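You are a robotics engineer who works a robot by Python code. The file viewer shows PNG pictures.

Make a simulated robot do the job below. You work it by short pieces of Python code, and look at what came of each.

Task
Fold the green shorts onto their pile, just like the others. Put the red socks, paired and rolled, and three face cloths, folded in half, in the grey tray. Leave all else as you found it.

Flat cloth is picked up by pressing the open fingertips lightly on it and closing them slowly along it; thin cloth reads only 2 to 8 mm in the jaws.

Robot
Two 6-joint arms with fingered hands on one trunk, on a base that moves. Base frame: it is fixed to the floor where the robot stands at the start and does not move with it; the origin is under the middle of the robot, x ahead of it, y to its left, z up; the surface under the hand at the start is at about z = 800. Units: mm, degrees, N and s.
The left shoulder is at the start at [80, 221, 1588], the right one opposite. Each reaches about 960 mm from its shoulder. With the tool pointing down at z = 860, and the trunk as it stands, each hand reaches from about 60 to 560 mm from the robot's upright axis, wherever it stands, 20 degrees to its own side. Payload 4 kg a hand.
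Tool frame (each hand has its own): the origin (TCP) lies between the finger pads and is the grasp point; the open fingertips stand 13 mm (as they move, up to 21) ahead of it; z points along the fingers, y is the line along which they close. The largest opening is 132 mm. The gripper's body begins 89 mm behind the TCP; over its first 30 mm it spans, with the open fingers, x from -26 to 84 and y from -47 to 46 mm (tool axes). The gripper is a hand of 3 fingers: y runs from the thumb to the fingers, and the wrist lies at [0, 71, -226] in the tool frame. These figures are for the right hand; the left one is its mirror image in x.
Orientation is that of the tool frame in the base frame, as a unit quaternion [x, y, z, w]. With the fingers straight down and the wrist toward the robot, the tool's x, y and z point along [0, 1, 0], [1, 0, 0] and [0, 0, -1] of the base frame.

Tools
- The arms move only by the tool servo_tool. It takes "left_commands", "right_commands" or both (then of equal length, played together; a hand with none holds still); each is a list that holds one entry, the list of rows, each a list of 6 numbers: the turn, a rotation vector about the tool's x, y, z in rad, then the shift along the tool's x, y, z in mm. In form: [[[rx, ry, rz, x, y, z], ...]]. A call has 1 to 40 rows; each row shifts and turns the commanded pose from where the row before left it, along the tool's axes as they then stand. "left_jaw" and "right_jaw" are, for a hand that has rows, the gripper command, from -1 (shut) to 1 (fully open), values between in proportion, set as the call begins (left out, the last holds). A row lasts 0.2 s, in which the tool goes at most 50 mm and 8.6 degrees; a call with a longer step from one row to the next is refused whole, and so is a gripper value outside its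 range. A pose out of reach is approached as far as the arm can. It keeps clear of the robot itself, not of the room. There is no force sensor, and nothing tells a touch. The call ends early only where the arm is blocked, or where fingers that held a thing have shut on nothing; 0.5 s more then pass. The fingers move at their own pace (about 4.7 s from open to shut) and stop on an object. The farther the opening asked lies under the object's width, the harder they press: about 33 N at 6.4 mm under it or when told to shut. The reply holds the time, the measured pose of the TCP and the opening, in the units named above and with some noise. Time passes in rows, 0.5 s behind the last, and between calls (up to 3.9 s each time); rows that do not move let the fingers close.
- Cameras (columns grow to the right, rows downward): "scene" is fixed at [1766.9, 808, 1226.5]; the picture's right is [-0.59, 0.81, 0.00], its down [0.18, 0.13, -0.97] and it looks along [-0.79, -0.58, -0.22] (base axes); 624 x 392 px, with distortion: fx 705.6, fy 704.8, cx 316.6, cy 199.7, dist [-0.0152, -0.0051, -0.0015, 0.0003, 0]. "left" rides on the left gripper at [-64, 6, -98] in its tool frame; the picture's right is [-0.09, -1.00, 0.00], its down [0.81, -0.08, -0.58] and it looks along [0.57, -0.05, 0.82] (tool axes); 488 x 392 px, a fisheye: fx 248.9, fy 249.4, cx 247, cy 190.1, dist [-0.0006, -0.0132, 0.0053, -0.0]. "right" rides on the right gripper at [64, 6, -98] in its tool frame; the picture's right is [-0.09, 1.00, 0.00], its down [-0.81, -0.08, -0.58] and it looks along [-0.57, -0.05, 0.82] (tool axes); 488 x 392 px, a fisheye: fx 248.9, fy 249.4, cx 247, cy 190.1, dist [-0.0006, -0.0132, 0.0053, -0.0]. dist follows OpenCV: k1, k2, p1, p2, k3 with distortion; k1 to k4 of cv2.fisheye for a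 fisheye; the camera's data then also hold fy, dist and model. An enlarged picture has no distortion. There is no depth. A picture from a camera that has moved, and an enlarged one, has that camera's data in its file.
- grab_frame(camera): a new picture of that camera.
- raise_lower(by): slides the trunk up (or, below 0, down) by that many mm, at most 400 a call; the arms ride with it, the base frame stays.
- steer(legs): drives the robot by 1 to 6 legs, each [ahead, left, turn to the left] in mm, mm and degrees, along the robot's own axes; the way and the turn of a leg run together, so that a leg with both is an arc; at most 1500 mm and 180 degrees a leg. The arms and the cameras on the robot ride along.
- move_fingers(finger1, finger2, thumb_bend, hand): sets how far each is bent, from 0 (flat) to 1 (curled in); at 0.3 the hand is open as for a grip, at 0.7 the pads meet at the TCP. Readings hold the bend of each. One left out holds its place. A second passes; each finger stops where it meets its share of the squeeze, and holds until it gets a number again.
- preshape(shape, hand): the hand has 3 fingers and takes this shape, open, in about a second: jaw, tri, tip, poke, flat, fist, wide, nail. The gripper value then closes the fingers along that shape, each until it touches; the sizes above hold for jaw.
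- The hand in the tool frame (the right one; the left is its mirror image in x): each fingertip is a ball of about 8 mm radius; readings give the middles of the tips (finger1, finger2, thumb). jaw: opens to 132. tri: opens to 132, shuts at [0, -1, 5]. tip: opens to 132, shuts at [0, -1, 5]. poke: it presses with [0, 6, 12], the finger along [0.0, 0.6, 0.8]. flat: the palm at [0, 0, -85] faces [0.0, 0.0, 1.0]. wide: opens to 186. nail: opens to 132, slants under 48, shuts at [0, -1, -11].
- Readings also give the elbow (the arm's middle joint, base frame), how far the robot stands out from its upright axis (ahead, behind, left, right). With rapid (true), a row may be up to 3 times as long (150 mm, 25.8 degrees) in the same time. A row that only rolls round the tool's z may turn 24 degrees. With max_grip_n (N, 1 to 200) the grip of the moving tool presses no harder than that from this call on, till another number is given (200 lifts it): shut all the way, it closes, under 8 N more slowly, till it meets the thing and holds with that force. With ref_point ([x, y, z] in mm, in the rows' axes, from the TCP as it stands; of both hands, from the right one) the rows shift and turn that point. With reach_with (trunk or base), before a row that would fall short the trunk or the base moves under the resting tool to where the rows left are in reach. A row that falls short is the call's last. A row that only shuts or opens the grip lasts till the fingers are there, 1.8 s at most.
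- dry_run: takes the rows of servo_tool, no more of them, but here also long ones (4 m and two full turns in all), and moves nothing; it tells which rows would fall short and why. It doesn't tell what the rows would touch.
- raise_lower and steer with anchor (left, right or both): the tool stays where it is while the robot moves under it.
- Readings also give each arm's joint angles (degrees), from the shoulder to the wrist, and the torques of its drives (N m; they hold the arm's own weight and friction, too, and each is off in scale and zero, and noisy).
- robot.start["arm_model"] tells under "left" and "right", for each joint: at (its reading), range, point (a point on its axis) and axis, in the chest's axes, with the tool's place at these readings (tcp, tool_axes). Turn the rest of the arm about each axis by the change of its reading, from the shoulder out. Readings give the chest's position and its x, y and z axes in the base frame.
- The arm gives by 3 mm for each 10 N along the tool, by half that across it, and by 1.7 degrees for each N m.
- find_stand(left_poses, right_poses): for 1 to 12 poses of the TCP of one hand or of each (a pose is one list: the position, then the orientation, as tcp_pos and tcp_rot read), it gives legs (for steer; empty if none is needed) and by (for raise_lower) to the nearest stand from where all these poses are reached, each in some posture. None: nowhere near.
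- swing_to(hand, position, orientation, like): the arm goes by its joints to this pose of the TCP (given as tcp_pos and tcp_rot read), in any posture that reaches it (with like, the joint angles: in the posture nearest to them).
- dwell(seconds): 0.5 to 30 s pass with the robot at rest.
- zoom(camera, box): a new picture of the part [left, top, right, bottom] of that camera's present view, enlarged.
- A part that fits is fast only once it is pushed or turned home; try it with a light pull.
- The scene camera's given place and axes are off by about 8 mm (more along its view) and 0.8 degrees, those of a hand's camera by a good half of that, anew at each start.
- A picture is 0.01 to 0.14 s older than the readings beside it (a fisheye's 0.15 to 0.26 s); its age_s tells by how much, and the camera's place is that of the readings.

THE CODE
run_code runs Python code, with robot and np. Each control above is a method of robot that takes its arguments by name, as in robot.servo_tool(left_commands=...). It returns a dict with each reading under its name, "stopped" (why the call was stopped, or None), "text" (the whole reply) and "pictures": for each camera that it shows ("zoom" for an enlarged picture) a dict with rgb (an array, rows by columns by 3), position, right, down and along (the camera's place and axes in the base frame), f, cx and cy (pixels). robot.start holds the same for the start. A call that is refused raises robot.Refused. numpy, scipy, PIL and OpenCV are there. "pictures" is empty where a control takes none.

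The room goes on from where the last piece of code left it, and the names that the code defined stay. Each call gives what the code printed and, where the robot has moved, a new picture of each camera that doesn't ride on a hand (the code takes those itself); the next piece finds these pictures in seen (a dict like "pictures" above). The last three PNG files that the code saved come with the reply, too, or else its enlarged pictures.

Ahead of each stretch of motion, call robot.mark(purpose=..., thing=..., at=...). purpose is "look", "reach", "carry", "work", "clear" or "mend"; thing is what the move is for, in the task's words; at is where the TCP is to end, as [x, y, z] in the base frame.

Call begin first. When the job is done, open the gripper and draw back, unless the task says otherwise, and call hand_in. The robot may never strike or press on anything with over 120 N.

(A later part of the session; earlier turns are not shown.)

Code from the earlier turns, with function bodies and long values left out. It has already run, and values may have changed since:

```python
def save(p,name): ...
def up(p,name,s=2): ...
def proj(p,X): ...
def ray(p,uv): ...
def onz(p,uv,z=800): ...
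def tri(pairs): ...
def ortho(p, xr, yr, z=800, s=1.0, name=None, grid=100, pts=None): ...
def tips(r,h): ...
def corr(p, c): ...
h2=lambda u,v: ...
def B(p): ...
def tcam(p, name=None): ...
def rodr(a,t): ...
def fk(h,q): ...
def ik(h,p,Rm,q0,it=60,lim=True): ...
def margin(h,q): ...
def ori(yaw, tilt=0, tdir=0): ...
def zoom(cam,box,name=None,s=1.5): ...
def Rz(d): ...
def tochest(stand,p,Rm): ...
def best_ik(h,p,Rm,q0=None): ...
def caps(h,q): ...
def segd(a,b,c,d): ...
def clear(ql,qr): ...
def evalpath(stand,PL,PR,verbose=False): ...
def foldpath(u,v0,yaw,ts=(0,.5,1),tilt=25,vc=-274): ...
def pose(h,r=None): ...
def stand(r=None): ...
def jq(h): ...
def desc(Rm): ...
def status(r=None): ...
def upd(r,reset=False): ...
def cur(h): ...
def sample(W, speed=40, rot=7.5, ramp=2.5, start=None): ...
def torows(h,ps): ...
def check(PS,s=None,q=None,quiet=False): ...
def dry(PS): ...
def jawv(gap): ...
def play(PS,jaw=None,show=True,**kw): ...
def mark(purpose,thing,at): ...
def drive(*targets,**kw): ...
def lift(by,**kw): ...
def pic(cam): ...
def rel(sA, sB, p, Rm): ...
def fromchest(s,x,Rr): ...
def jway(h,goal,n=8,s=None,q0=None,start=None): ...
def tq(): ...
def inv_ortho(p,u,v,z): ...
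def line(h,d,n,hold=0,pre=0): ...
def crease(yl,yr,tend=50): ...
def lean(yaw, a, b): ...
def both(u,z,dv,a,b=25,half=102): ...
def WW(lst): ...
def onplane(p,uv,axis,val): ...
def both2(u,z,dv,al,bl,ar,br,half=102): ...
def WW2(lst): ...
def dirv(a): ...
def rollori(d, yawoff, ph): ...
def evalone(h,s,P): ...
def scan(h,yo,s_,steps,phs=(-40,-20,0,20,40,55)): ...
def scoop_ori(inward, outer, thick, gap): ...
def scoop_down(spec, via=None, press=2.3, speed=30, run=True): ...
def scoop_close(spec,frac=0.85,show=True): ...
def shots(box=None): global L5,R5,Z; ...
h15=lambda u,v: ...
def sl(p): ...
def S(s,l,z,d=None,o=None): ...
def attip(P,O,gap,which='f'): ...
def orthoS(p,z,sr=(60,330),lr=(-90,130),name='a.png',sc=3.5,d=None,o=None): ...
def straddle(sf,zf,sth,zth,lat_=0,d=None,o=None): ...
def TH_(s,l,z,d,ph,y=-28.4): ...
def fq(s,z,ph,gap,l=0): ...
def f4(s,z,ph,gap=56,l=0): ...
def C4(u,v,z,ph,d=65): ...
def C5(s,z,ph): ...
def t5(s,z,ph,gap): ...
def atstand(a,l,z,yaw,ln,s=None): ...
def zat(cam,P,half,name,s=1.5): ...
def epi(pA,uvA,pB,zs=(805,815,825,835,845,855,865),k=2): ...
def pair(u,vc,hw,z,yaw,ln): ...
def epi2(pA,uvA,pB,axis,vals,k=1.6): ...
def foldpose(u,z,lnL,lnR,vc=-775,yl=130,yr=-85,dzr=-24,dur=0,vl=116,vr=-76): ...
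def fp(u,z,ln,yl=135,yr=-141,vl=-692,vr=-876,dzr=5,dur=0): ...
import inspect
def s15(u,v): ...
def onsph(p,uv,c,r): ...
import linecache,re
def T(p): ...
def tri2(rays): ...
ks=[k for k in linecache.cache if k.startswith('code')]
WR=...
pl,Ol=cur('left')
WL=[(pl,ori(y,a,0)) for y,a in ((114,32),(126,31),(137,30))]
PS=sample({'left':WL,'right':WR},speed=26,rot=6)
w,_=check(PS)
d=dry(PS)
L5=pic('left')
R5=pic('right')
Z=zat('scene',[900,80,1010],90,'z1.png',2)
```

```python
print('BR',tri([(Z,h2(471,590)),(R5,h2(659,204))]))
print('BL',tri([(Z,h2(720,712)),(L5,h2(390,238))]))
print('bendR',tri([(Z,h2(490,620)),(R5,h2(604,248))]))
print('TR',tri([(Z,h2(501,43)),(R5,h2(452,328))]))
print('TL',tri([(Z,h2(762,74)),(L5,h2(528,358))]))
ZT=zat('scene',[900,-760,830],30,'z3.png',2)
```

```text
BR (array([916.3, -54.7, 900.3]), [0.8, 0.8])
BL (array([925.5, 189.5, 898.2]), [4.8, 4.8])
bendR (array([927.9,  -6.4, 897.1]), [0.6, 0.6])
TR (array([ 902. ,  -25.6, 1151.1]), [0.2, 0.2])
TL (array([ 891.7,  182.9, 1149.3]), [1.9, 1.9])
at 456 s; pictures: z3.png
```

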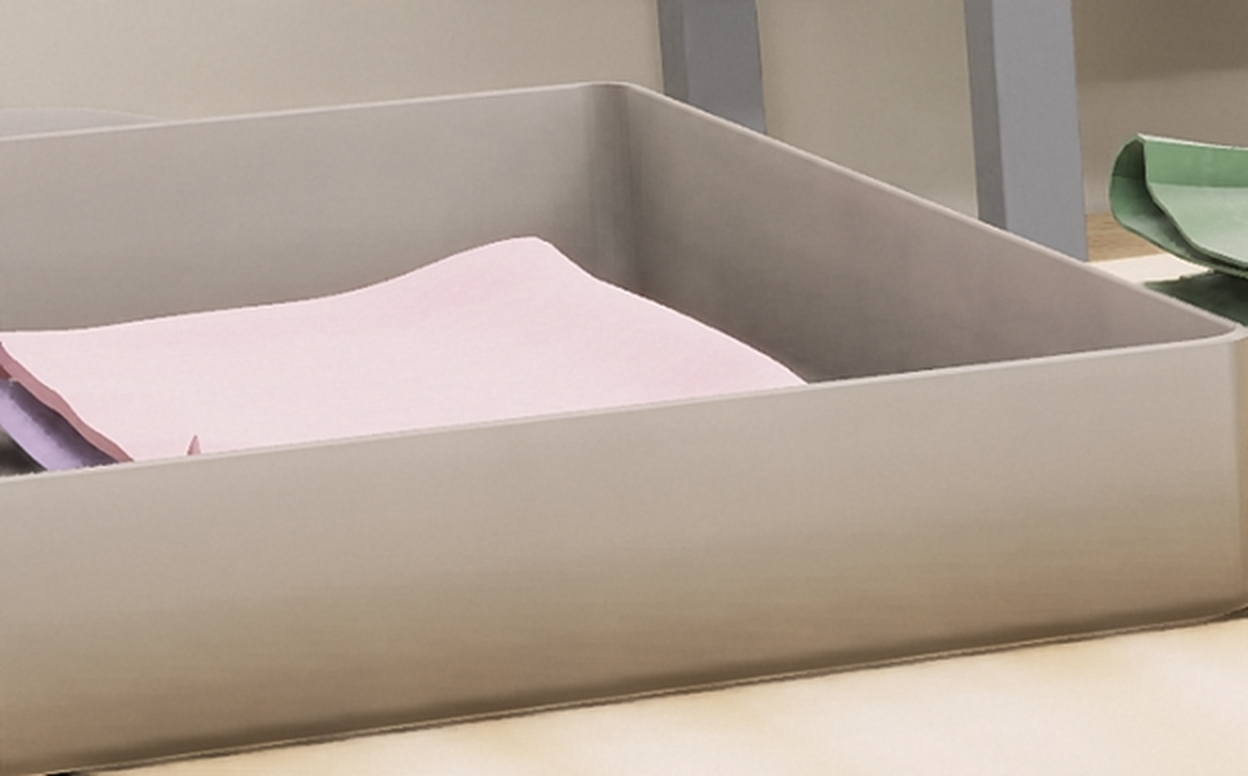

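```python
mark('carry','face cloths',[850,-780,1133])
r=drive((268,-650,0)); print(r['left_bend'],r['right_bend'])
```

```text
t 461.2 stopped None stand [ 264.6 -654.2    0.1 1465.4]
  left [ 846.5 -576.5 1135.2] ori 137.3 30.0 0 gap 0.0 q [-16.   6. 127.  12. -70. 148.] tipz [1132.4 1125.4 1133.2]
  right [ 847.6 -773.5 1133. ] ori -140.5 30.0 6 gap 0.0 q [ -8.   5. 128.  20. -69. 146.] tipz [1129.  1122.5 1132.3]
[0.7, 0.71, 0.7] [0.71, 0.71, 0.7]
at 461 s; pictures: scene
```

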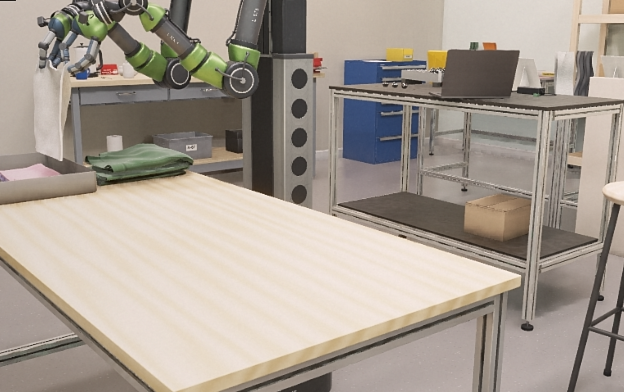

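```python
shots([0,60,190,230])
```

```text
at 462 s; pictures: l.png, r.png, z1.png
```

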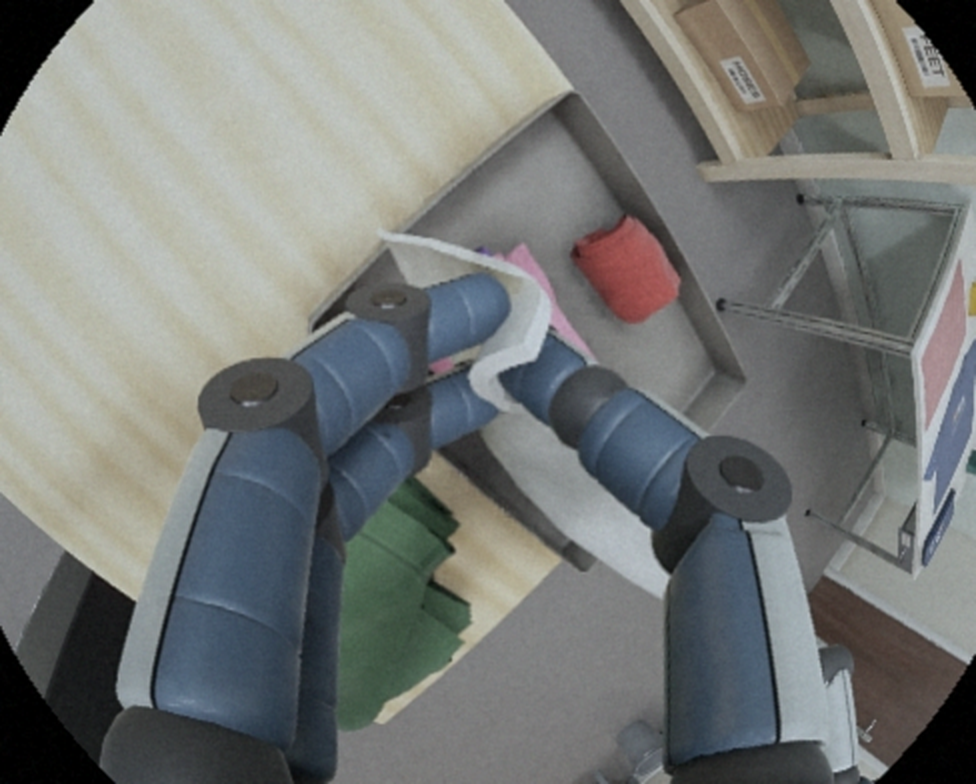

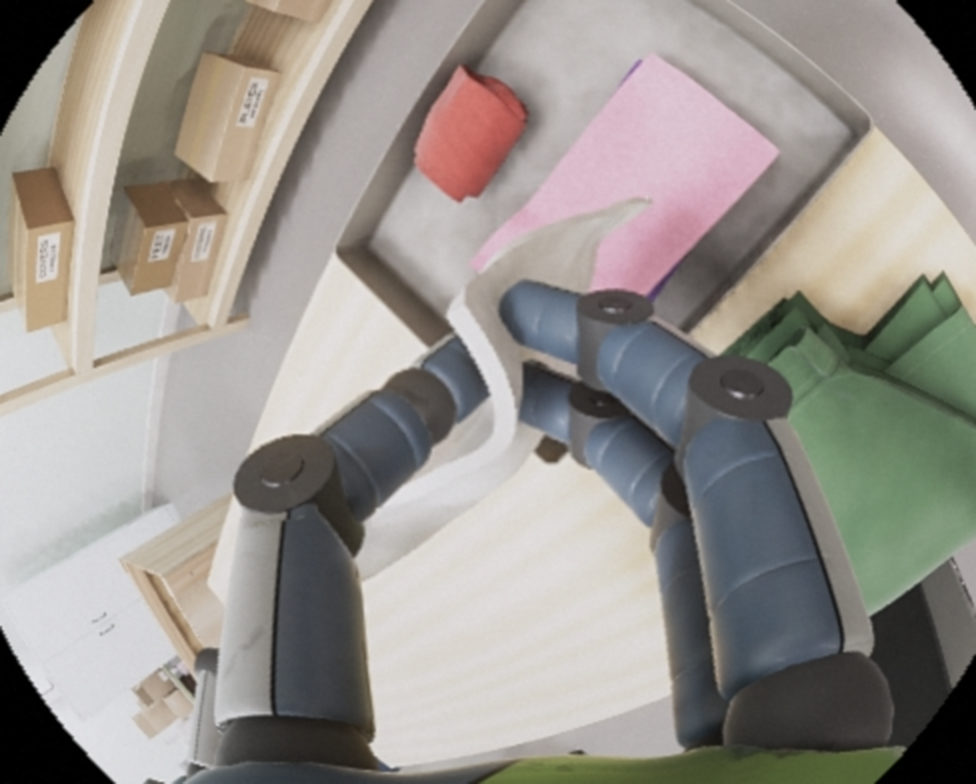

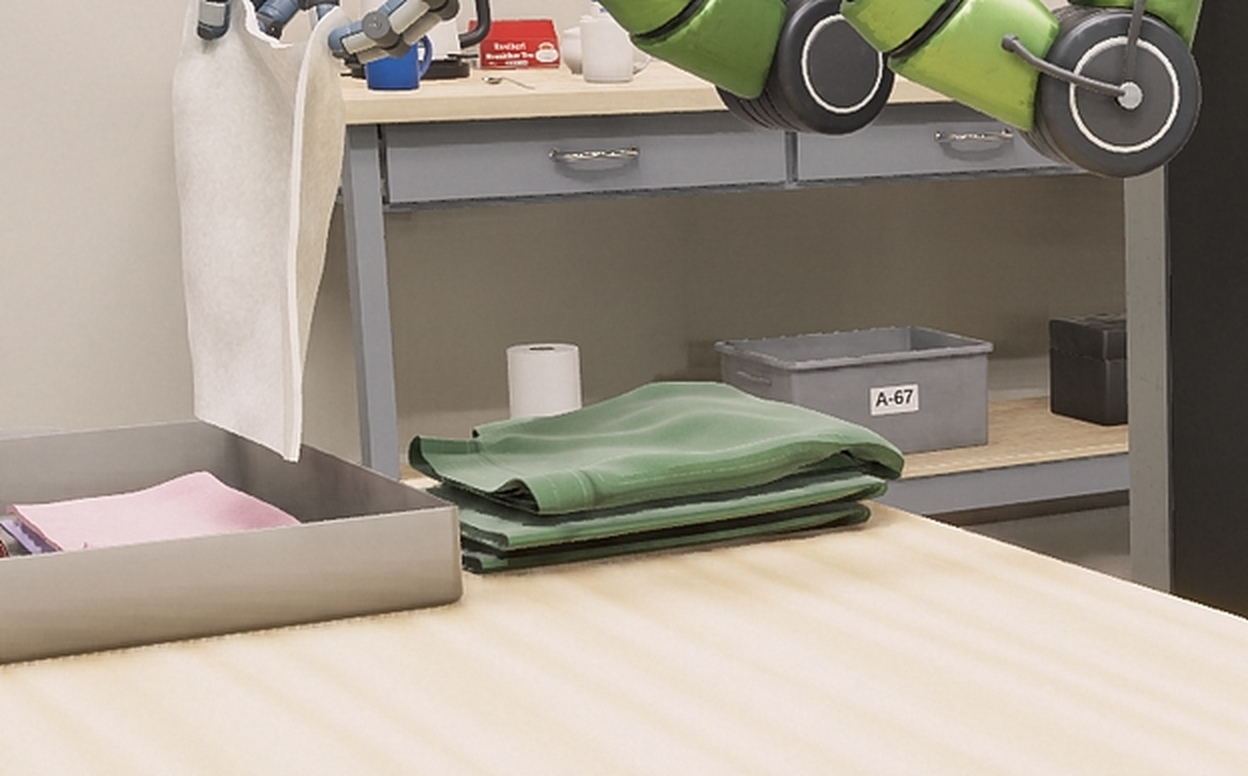

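```python
print('BR',tri([(Z,h2(196,417)),(R5,h2(651,200))]))
print('BL',tri([(Z,h2(294,461)),(L5,h2(382,234))]))
print('pink FR',tri([(Z,h2(12,505)),(R5,h2(653,55))]),onz(R5,[h2(653,55)],832))
print('pink NR',tri([(Z,h2(203,472)),(R5,h2(775,152))]))
print('pink FL',tri([(L5,h2(524,243)),(R5,h2(473,265))]))
print('socks',onz(R5,[h2(463,200),h2(526,118)],825))
ortho(R5,(780,1120),(-990,-560),830,2.2,'o.png',grid=50)
```

```text
BR (array([ 878.5, -808.4,  889.5]), [4.3, 4.3])
BL (array([ 889.6, -565.5,  897.1]), [5.4, 5.4])
pink FR (array([ 964. , -904.8,  827.9]), [0.9, 0.9]) [[ 963.5 -904.3  832. ]]
pink NR (array([ 842.6, -902.6,  836.6]), [1.5, 1.5])
pink FL (array([ 980.4, -659.4,  836.7]), [2.2, 2.2])
socks [[1027.9 -697.5  825. ]
 [1022.4 -794.8  825. ]]
at 462 s; pictures: o.png
```

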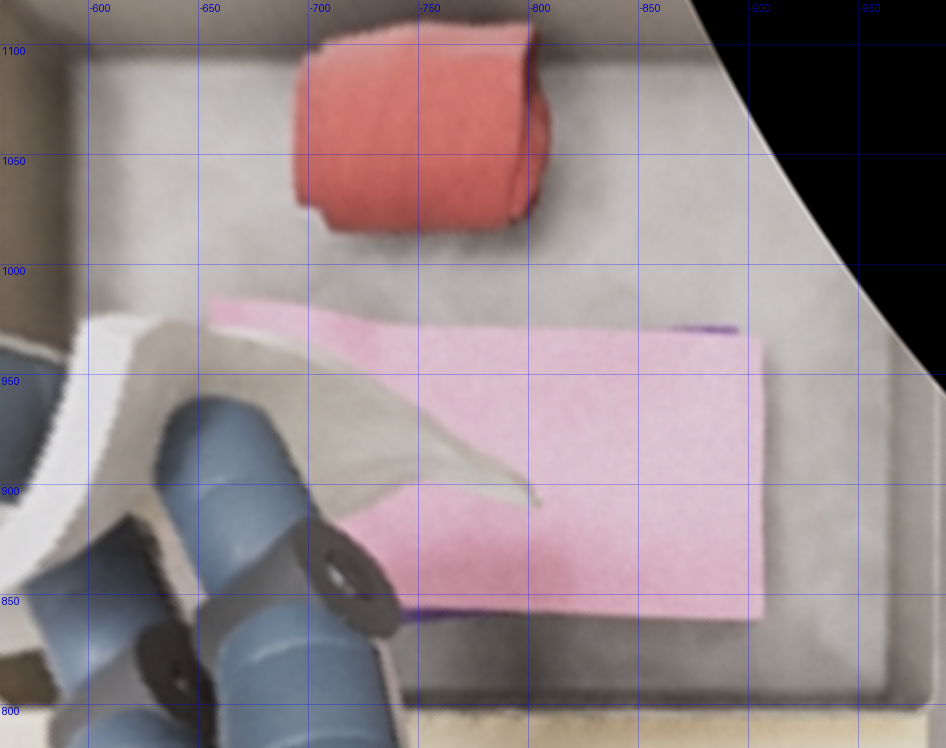

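```python
kw=dict(vl=-670,vr=-867,dzr=0)
seq=[fp(895,1122,28,vl=-635,vr=-832,dzr=0),fp(928,1092,26,**kw)]
mark('carry','face cloths',seq[-1][0][0])
allseq=seq+[fp(925,1068,24,**kw),fp(905,1045,23,**kw),fp(828,955,17,**kw),fp(860,940,14,138,-144,**kw),fp(925,864,6,147,-154,**kw)]
check(sample({'left':[a for a,b in allseq],'right':[b for a,b in allseq]},speed=16))
PS=sample({'left':[a for a,b in seq],'right':[b for a,b in seq]},speed=16)
w,_=check(PS); d=dry(PS)
if w['err']<3 and w['clear']>20 and 'every row' in d['text']:
    r=play(PS); print(r['left_bend'],r['right_bend'])
```

```text
check 31 rows {'err': 0.3, 'marg': 8.5, 'clear': 96.3, 'jump': 5.4, 'elbz': 1090.1} [] {'left': [-22.0, 26.0, 60.0, 8.0, -41.0, 164.0], 'right': [3.0, 18.0, 72.0, 24.0, -50.0, 141.0]}
check 11 rows {'err': 0.3, 'marg': 19.6, 'clear': 96.9, 'jump': 3.2, 'elbz': 1095.9} [] {'left': [-23.0, 20.0, 101.0, 8.0, -61.0, 151.0], 'right': [5.0, 14.0, 109.0, 30.0, -69.0, 133.0]}
dry: every row is in reach
left fingertips at the last pose, as now bent (base frame): [[728.0, -880.0, 1088.0], [708.0, -893.0, 1082.0], [723.0, -897.0, 1089.0]]
right fingertips at the last pose, as now bent (base frame): [[667.0, -1095.0, 1088.0], [661.0, -1073.0, 1082.0], [676.0, -1078.0, 1091.0]]
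t 464.8 stopped None stand [ 264.6 -654.2    0.1 1465.4]
  left [ 928.1 -669.9 1092. ] ori 135.1 26.2 0 gap 0.0 q [-23.  20. 102.   8. -61. 151.] tipz [1088.3 1082.7 1089.4]
  right [ 928.1 -867.1 1091.6] ori -140.9 26.1 0 gap 0.0 q [  5.  14. 110.  30. -69. 134.] tipz [1087.8 1081.2 1090. ]
[0.7, 0.71, 0.7] [0.71, 0.71, 0.7]
at 465 s; pictures: scene
```

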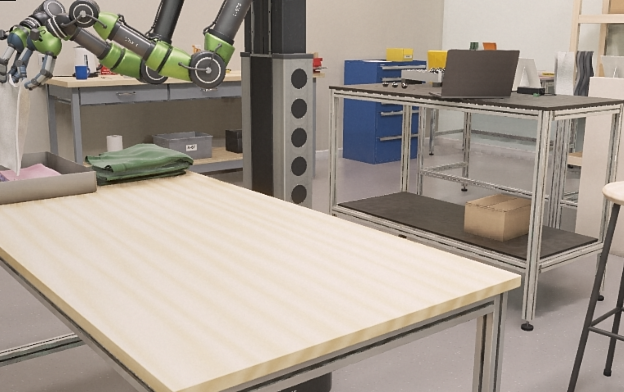

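```python
shots([0,80,170,220])
```

```text
at 466 s; pictures: l.png, r.png, z1.png
```

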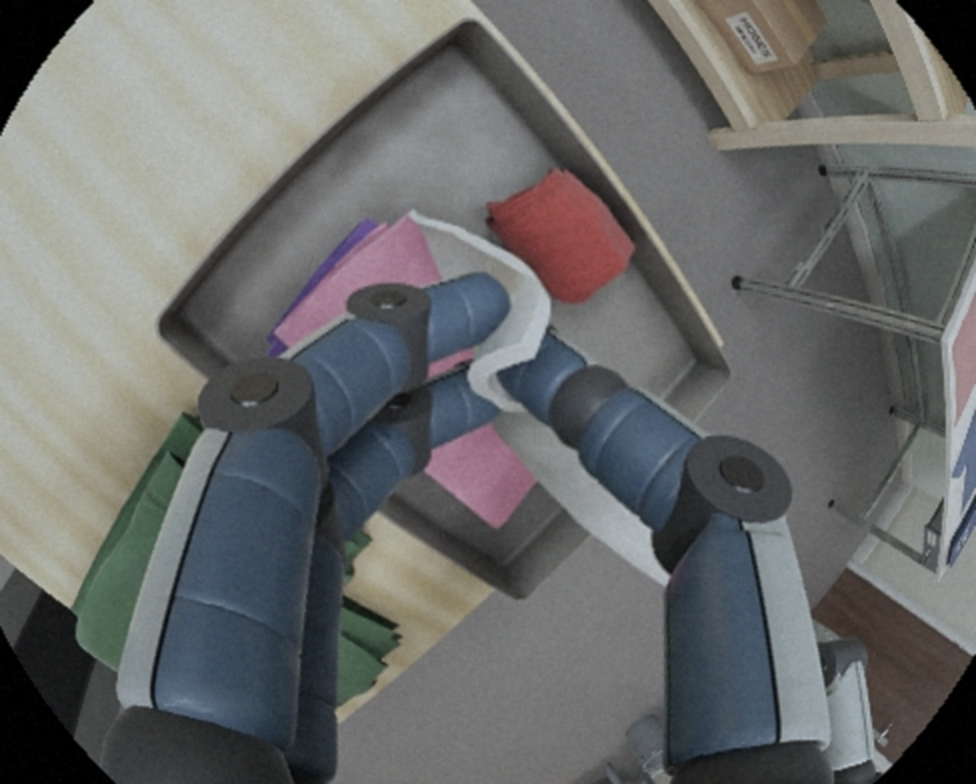

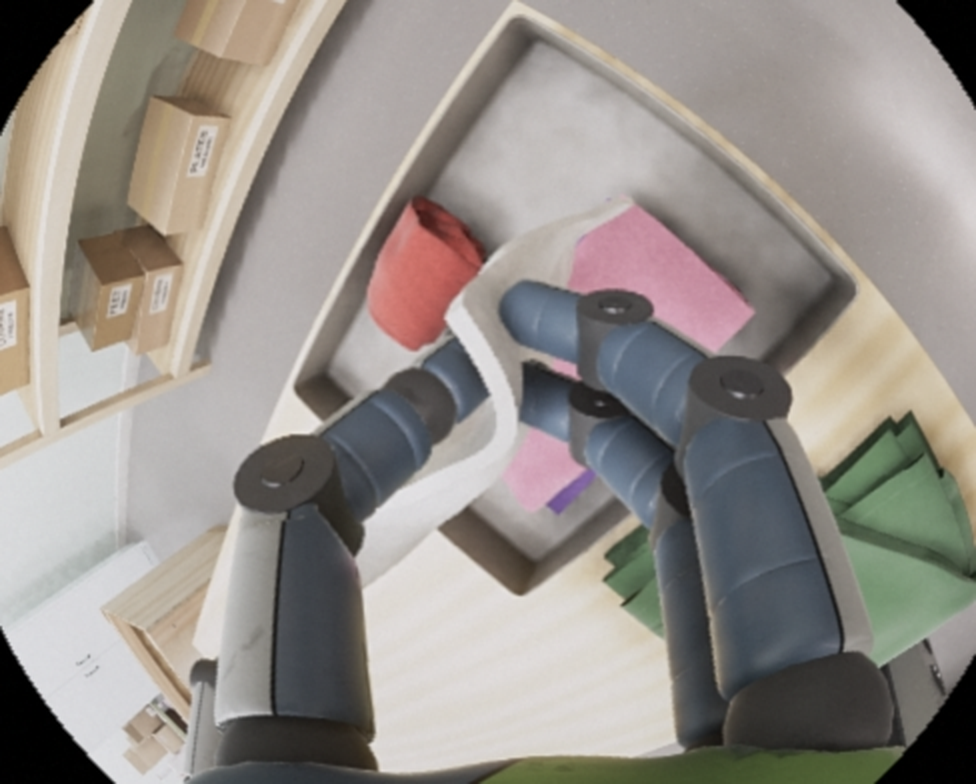

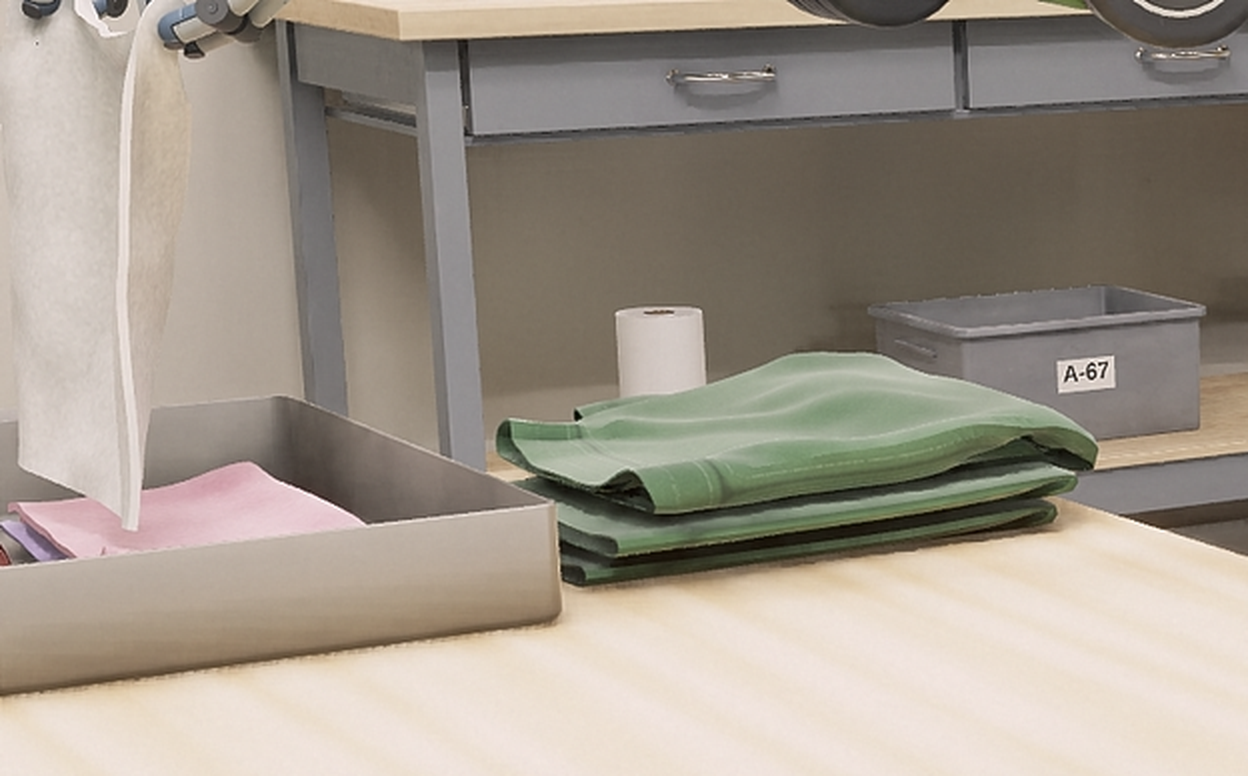

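```python
print('BR',tri([(Z,h2(21,468)),(R5,h2(630,202))]))
print('BL',tri([(Z,h2(129,529)),(L5,h2(411,214))]))
kw=dict(vl=-670,vr=-867,dzr=0)
seq=[fp(926,1070,25,**kw),fp(903,1046,23,**kw),fp(826,954,17,**kw)]
mark('work','face cloths',seq[-1][0][0])
PS=sample({'left':[a for a,b in seq],'right':[b for a,b in seq]},speed=15)
w,_=check(PS); d=dry(PS)
if w['err']<3 and w['clear']>20 and 'every row' in d['text']:
    r=play(PS); shots([0,110,150,215]); print(r['left_bend'],r['right_bend'])
```

```text
BR (array([ 957.7, -905.9,  845. ]), [0.5, 0.5])
BL (array([ 974.2, -658.5,  854.5]), [0.2, 0.2])
check 15 rows {'err': 0.2, 'marg': 16.0, 'clear': 97.0, 'jump': 1.8, 'elbz': 1089.9} [] {'left': [-27.0, 6.0, 101.0, 8.0, -54.0, 156.0], 'right': [6.0, -2.0, 109.0, 32.0, -63.0, 128.0]}
dry: every row is in reach
left fingertips at the last pose, as now bent (base frame): [[628.0, -852.0, 949.0], [608.0, -866.0, 945.0], [624.0, -870.0, 950.0]]
right fingertips at the last pose, as now bent (base frame): [[568.0, -1068.0, 949.0], [561.0, -1045.0, 945.0], [578.0, -1050.0, 952.0]]
t 469.9 stopped None stand [ 264.6 -654.2    0.1 1465.4]
  left [ 825.4 -670.   953.9] ori 135.0 17.1 0 gap 0.0 q [-27.   5. 102.   7. -54. 156.] tipz [949.5 946.  950.2]
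  right [ 826.4 -866.8  953.8] ori -141.0 17.1 0 gap 0.0 q [  6.  -2. 109.  32. -63. 128.] tipz [949.2 944.6 950. ]
[0.7, 0.71, 0.7] [0.71, 0.71, 0.7]
at 470 s; pictures: scene, l.png, r.png, z1.png
```

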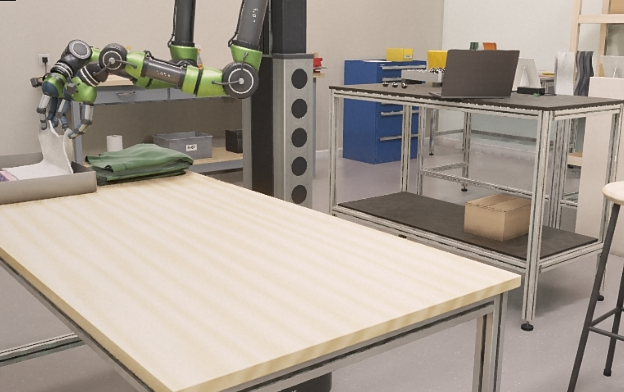

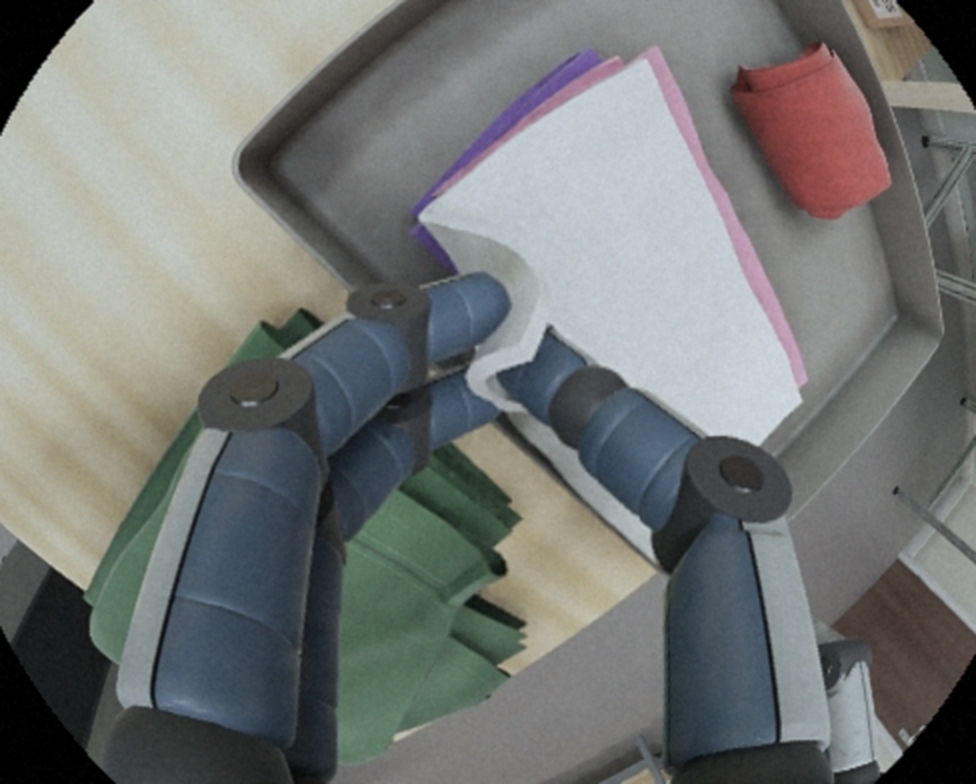

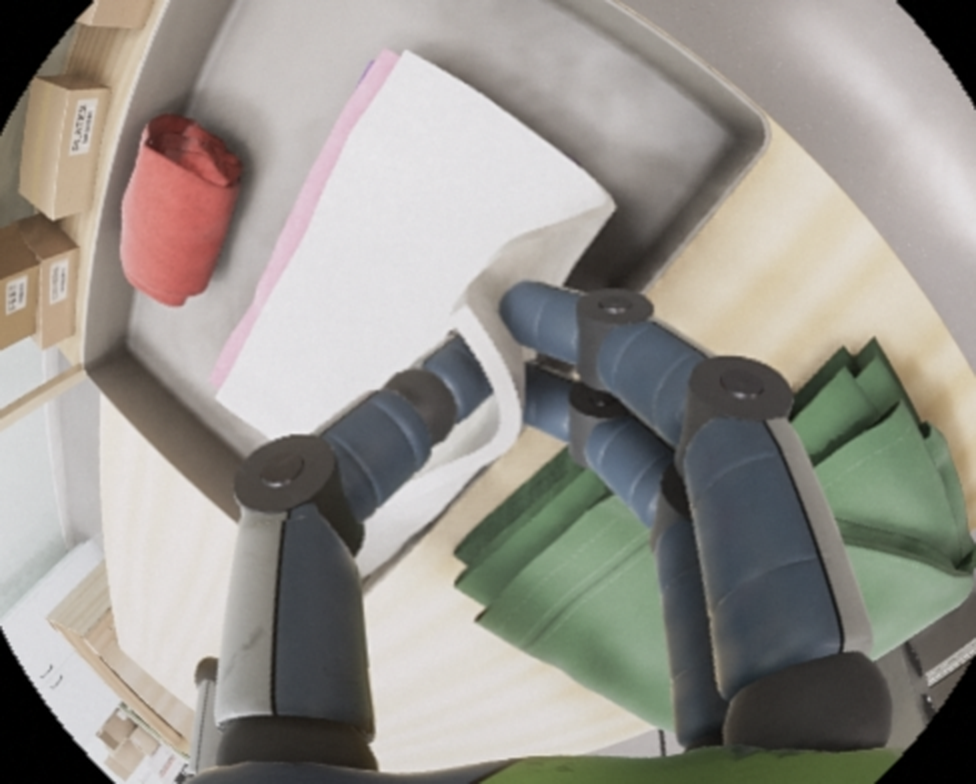

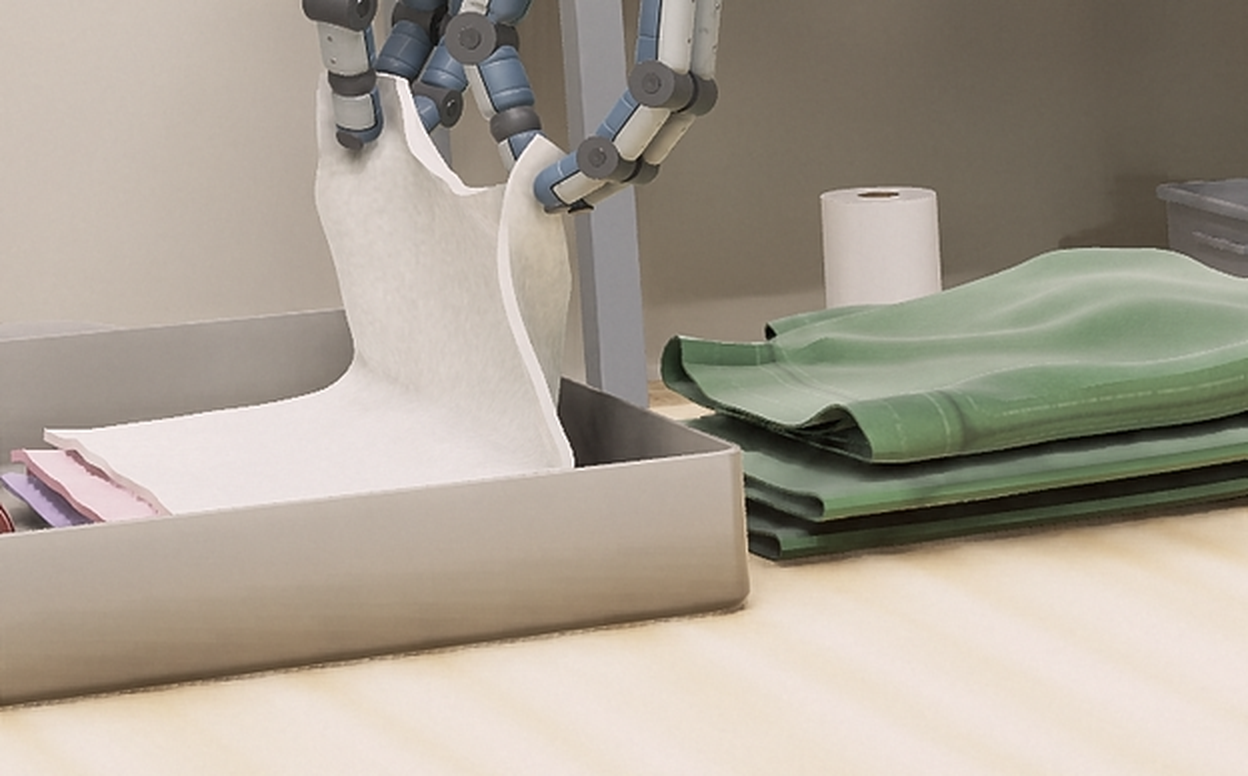

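```python
print('FL',tri([(L5,h2(644,57)),(R5,h2(216,398))]))
print('FR',tri([(L5,h2(802,401)),(R5,h2(405,51))]),tri([(Z,h2(46,430)),(R5,h2(405,51))]))
print('bendL',tri([(L5,h2(420,217)),(Z,h2(572,467))]),'bendR',tri([(R5,h2(615,208)),(Z,h2(353,362))]))
print('TL',tri([(Z,h2(540,135)),(L5,h2(528,358))]),'TR',tri([(Z,h2(323,74)),(R5,h2(452,325))]))
ortho(L5,(790,1030),(-960,-600),838,2.8,'o.png',grid=25)
ortho(R5,(790,1030),(-960,-600),838,2.8,'o2.png',grid=25)
```

```text
FL (array([ 966.4, -657.4,  842.1]), [0.1, 0.1])
FR (array([ 953.2, -911.1,  834.6]), [1.5, 1.5]) (array([ 951.8, -910.9,  832.5]), [0.7, 0.7])
bendL (array([ 835.7, -648.6,  846.1]), [0.3, 0.3]) bendR (array([ 829.8, -906.2,  848.2]), [2.6, 2.6])
TL (array([ 831.9, -669.3,  966.7]), [0.4, 0.4]) TR (array([ 843.6, -876.7,  969.3]), [0.6, 0.6])
at 470 s; pictures: o.png, o2.png
```

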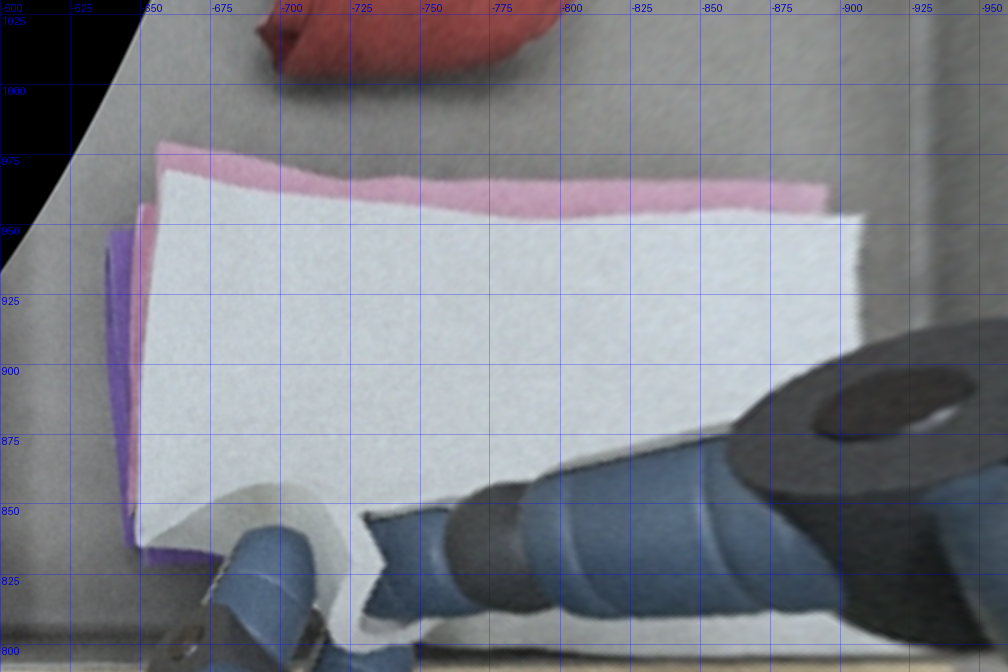

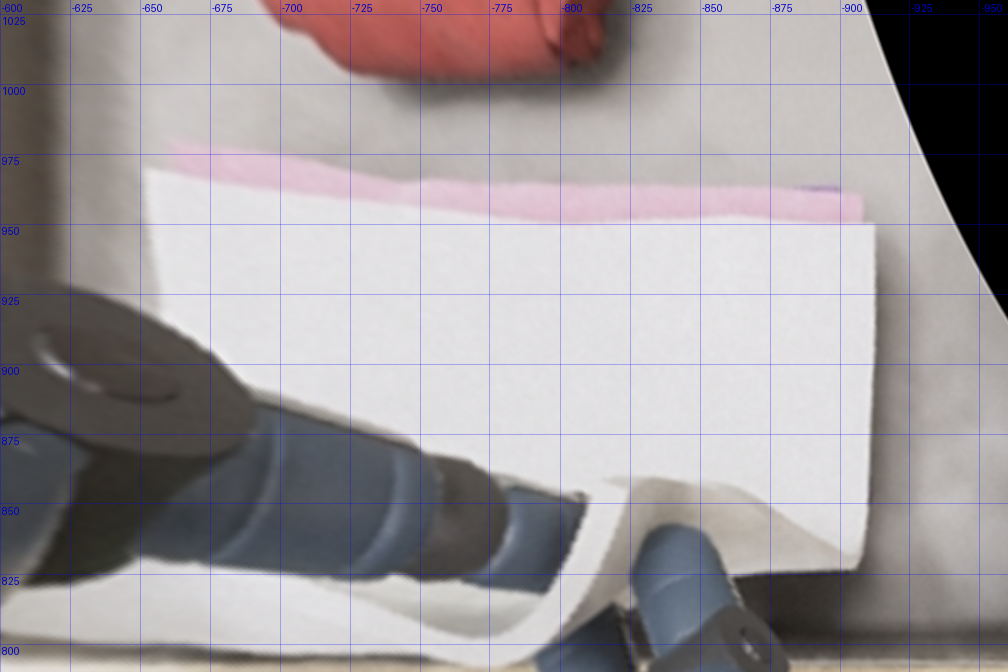

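```python
kw=dict(vl=-672,vr=-873)
seq=[fp(858,939,14,138,-144,dur=-3,dzr=-1,**kw),fp(890,909,11,142,-148,dur=-8,dzr=-2,**kw),fp(912,882,8,146,-152,dur=-12,dzr=-3,**kw),fp(922,866,6,147,-154,dur=-14,dzr=-3,**kw)]
mark('work','face cloths',seq[-1][0][0])
PS=sample({'left':[a for a,b in seq],'right':[b for a,b in seq]},speed=16,rot=4)
w,_=check(PS); d=dry(PS)
if w['err']<3 and w['clear']>20 and 'every row' in d['text']:
    r=play(PS); shots([0,130,110,205]); print(r['left_bend'],r['right_bend'])
```

```text
check 11 rows {'err': 0.3, 'marg': 7.9, 'clear': 97.7, 'jump': 5.3, 'elbz': 1090.3} [] {'left': [-22.0, 26.0, 61.0, 8.0, -42.0, 164.0], 'right': [4.0, 15.0, 76.0, 24.0, -51.0, 141.0]}
dry: every row is in reach
left fingertips at the last pose, as now bent (base frame): [[717.0, -879.0, 860.0], [700.0, -896.0, 860.0], [716.0, -896.0, 861.0]]
right fingertips at the last pose, as now bent (base frame): [[642.0, -1095.0, 857.0], [639.0, -1071.0, 856.0], [654.0, -1080.0, 859.0]]
t 472.6 stopped None stand [ 264.6 -654.2    0.1 1465.4]
  left [ 921.3 -672.   865.9] ori 147.0 6.3 -1 gap 0.0 q [-22.  24.  63.   8. -42. 164.] tipz [860.1 860.1 861.2]
  right [ 907.6 -873.2  862.9] ori -154.0 5.9 0 gap 0.0 q [  4.  15.  77.  24. -52. 141.] tipz [856.8 855.8 857.8]
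[0.7, 0.71, 0.7] [0.71, 0.71, 0.7]
at 473 s; pictures: scene, l.png, r.png, z1.png
```

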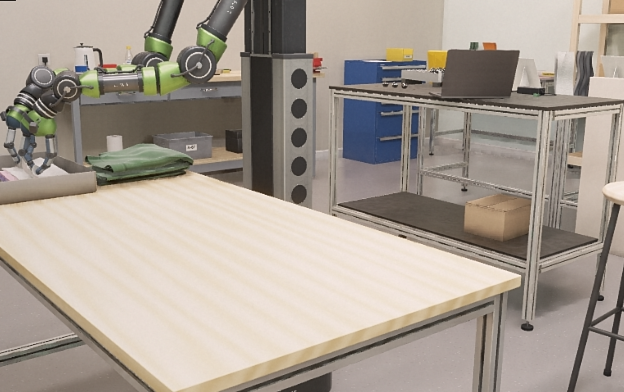

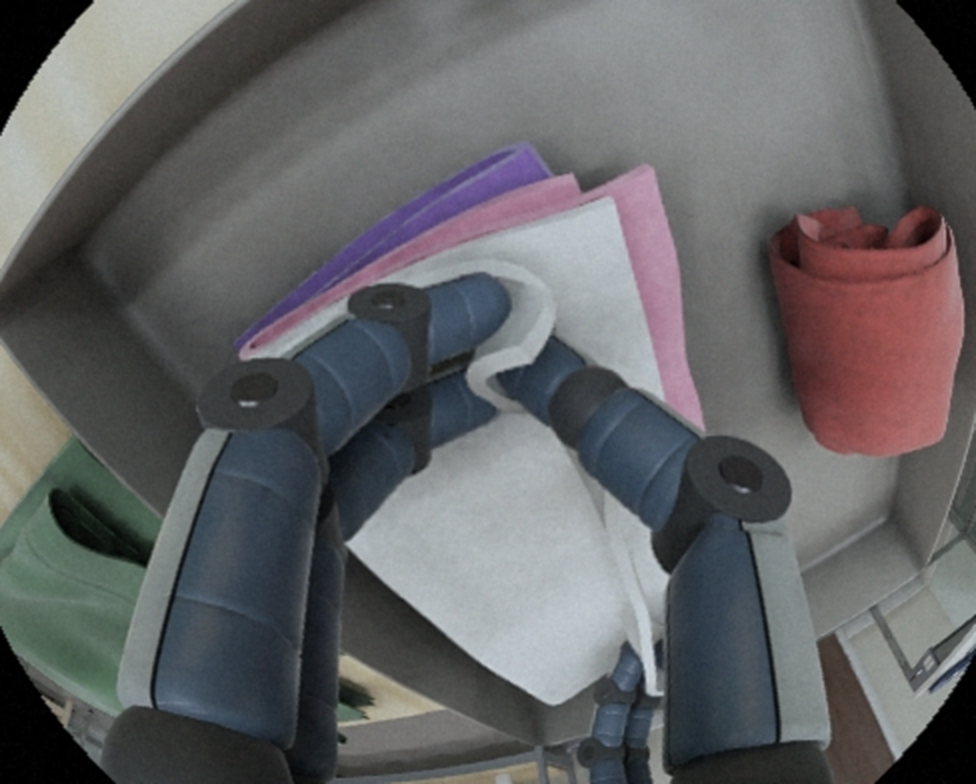

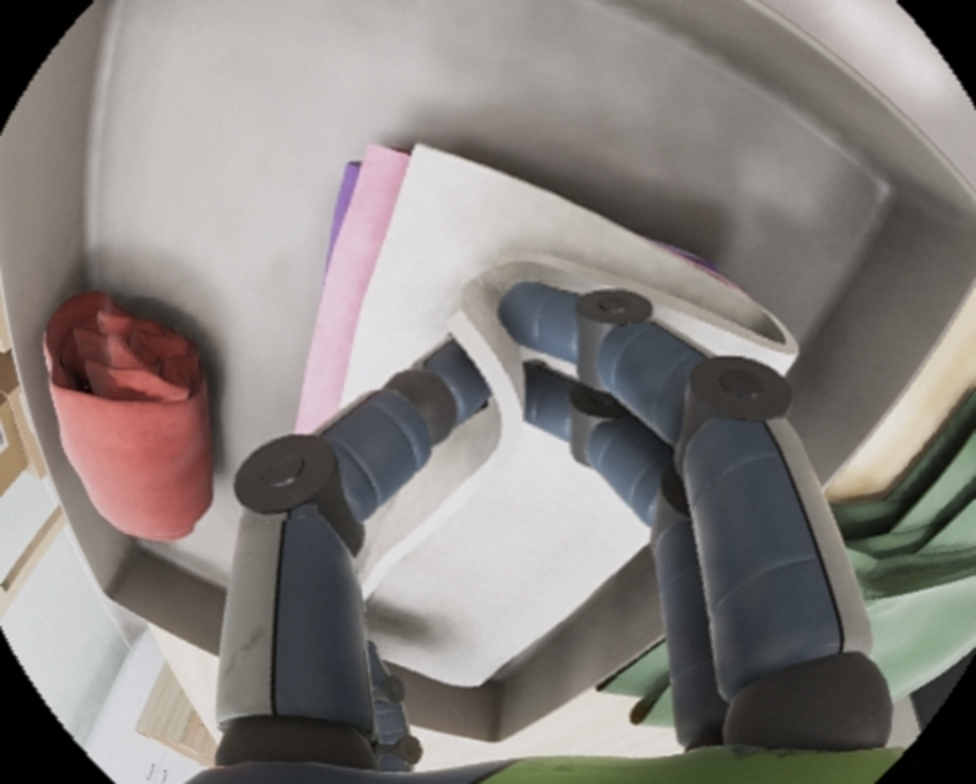

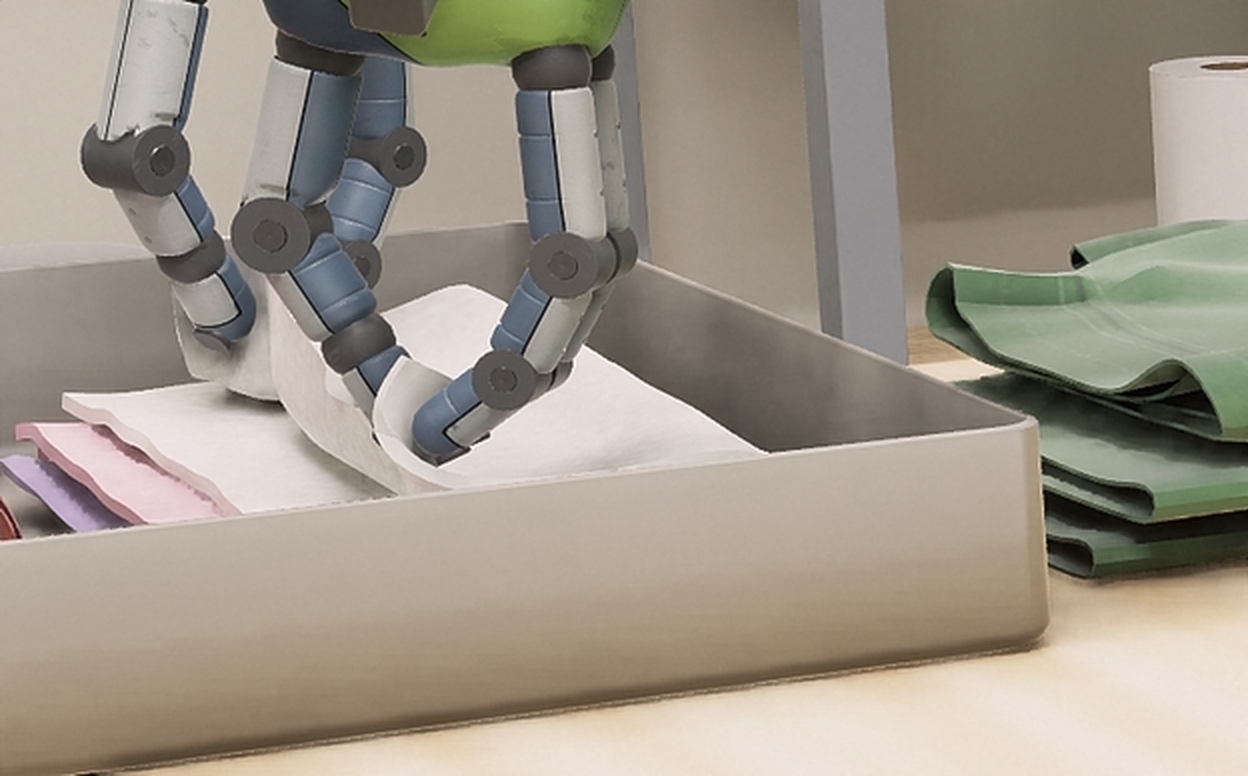

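```python
print('fold R',tri([(R5,h2(797,349)),(L5,h2(553,705))]),tri([(R5,h2(797,349)),(Z,h2(490,297))]))
print('fold L',tri([(L5,h2(253,357)),(R5,h2(478,686))]),onz(L5,[h2(253,357)],840))
print('FL',onz(L5,[h2(611,197)],841),'FR',onz(R5,[h2(416,145)],834),tri([(R5,h2(416,145)),(Z,h2(64,394))]))
print('TL',tri([(Z,h2(405,357)),(L5,h2(528,358))]))
print('TR',tri([(Z,h2(173,285)),(R5,h2(452,325))]))
# side edge of upper layer
print('upper R edge',onz(R5,[h2(*x) for x in [(770,345),(700,312),(620,280),(560,262)]],846))
print('lower R edge',onz(R5,[h2(*x) for x in [(770,318),(700,272),(620,225),(520,182)]],836))
```

```text
fold R (array([ 839.5, -908.5,  855.2]), [0.7, 0.7]) (array([ 833.6, -906.8,  849. ]), [0.2, 0.2])
fold L (array([ 847.5, -650.2,  841.3]), [8.7, 8.7]) [[ 857.2 -649.3  840. ]]
FL [[ 965.6 -659.1  841. ]] FR [[ 951.1 -911.9  834. ]] (array([ 951.2, -911.6,  832.5]), [0.2, 0.2])
TL (array([ 929.3, -669.2,  877.1]), [0.9, 0.9])
TR (array([ 925.8, -882.4,  865.5]), [1.2, 1.2])
upper R edge [[ 840.6 -903.2  846. ]
 [ 865.6 -902.4  846. ]
 [ 889.5 -901.1  846. ]
 [ 905.4 -899.2  846. ]]
lower R edge [[ 839.1 -908.   836. ]
 [ 867.  -910.2  836. ]
 [ 893.5 -912.3  836. ]
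 [ 922.  -912.4  836. ]]
at 473 s; pictures: none, as the robot has not moved
```

```python
mark('work','face cloths',[914,-674,868])
PS={'left':line('left',[-8,-1,2],3),'right':line('right',[-8,-4,2],3)}
r=play(PS); shots([0,130,110,205])
```

```text
t 473.8 stopped None stand [ 264.6 -654.2    0.1 1465.4]
  left [ 913.  -672.7  867.4] ori 147.0 6.2 0 gap 0.0 q [-23.  23.  66.   7. -43. 165.] tipz [861.6 861.6 862.7]
  right [ 899.8 -876.6  865. ] ori -154.0 5.9 0 gap 0.0 q [  4.  13.  79.  24. -53. 141.] tipz [858.9 857.9 859.9]
at 474 s; pictures: scene, l.png, r.png, z1.png
```

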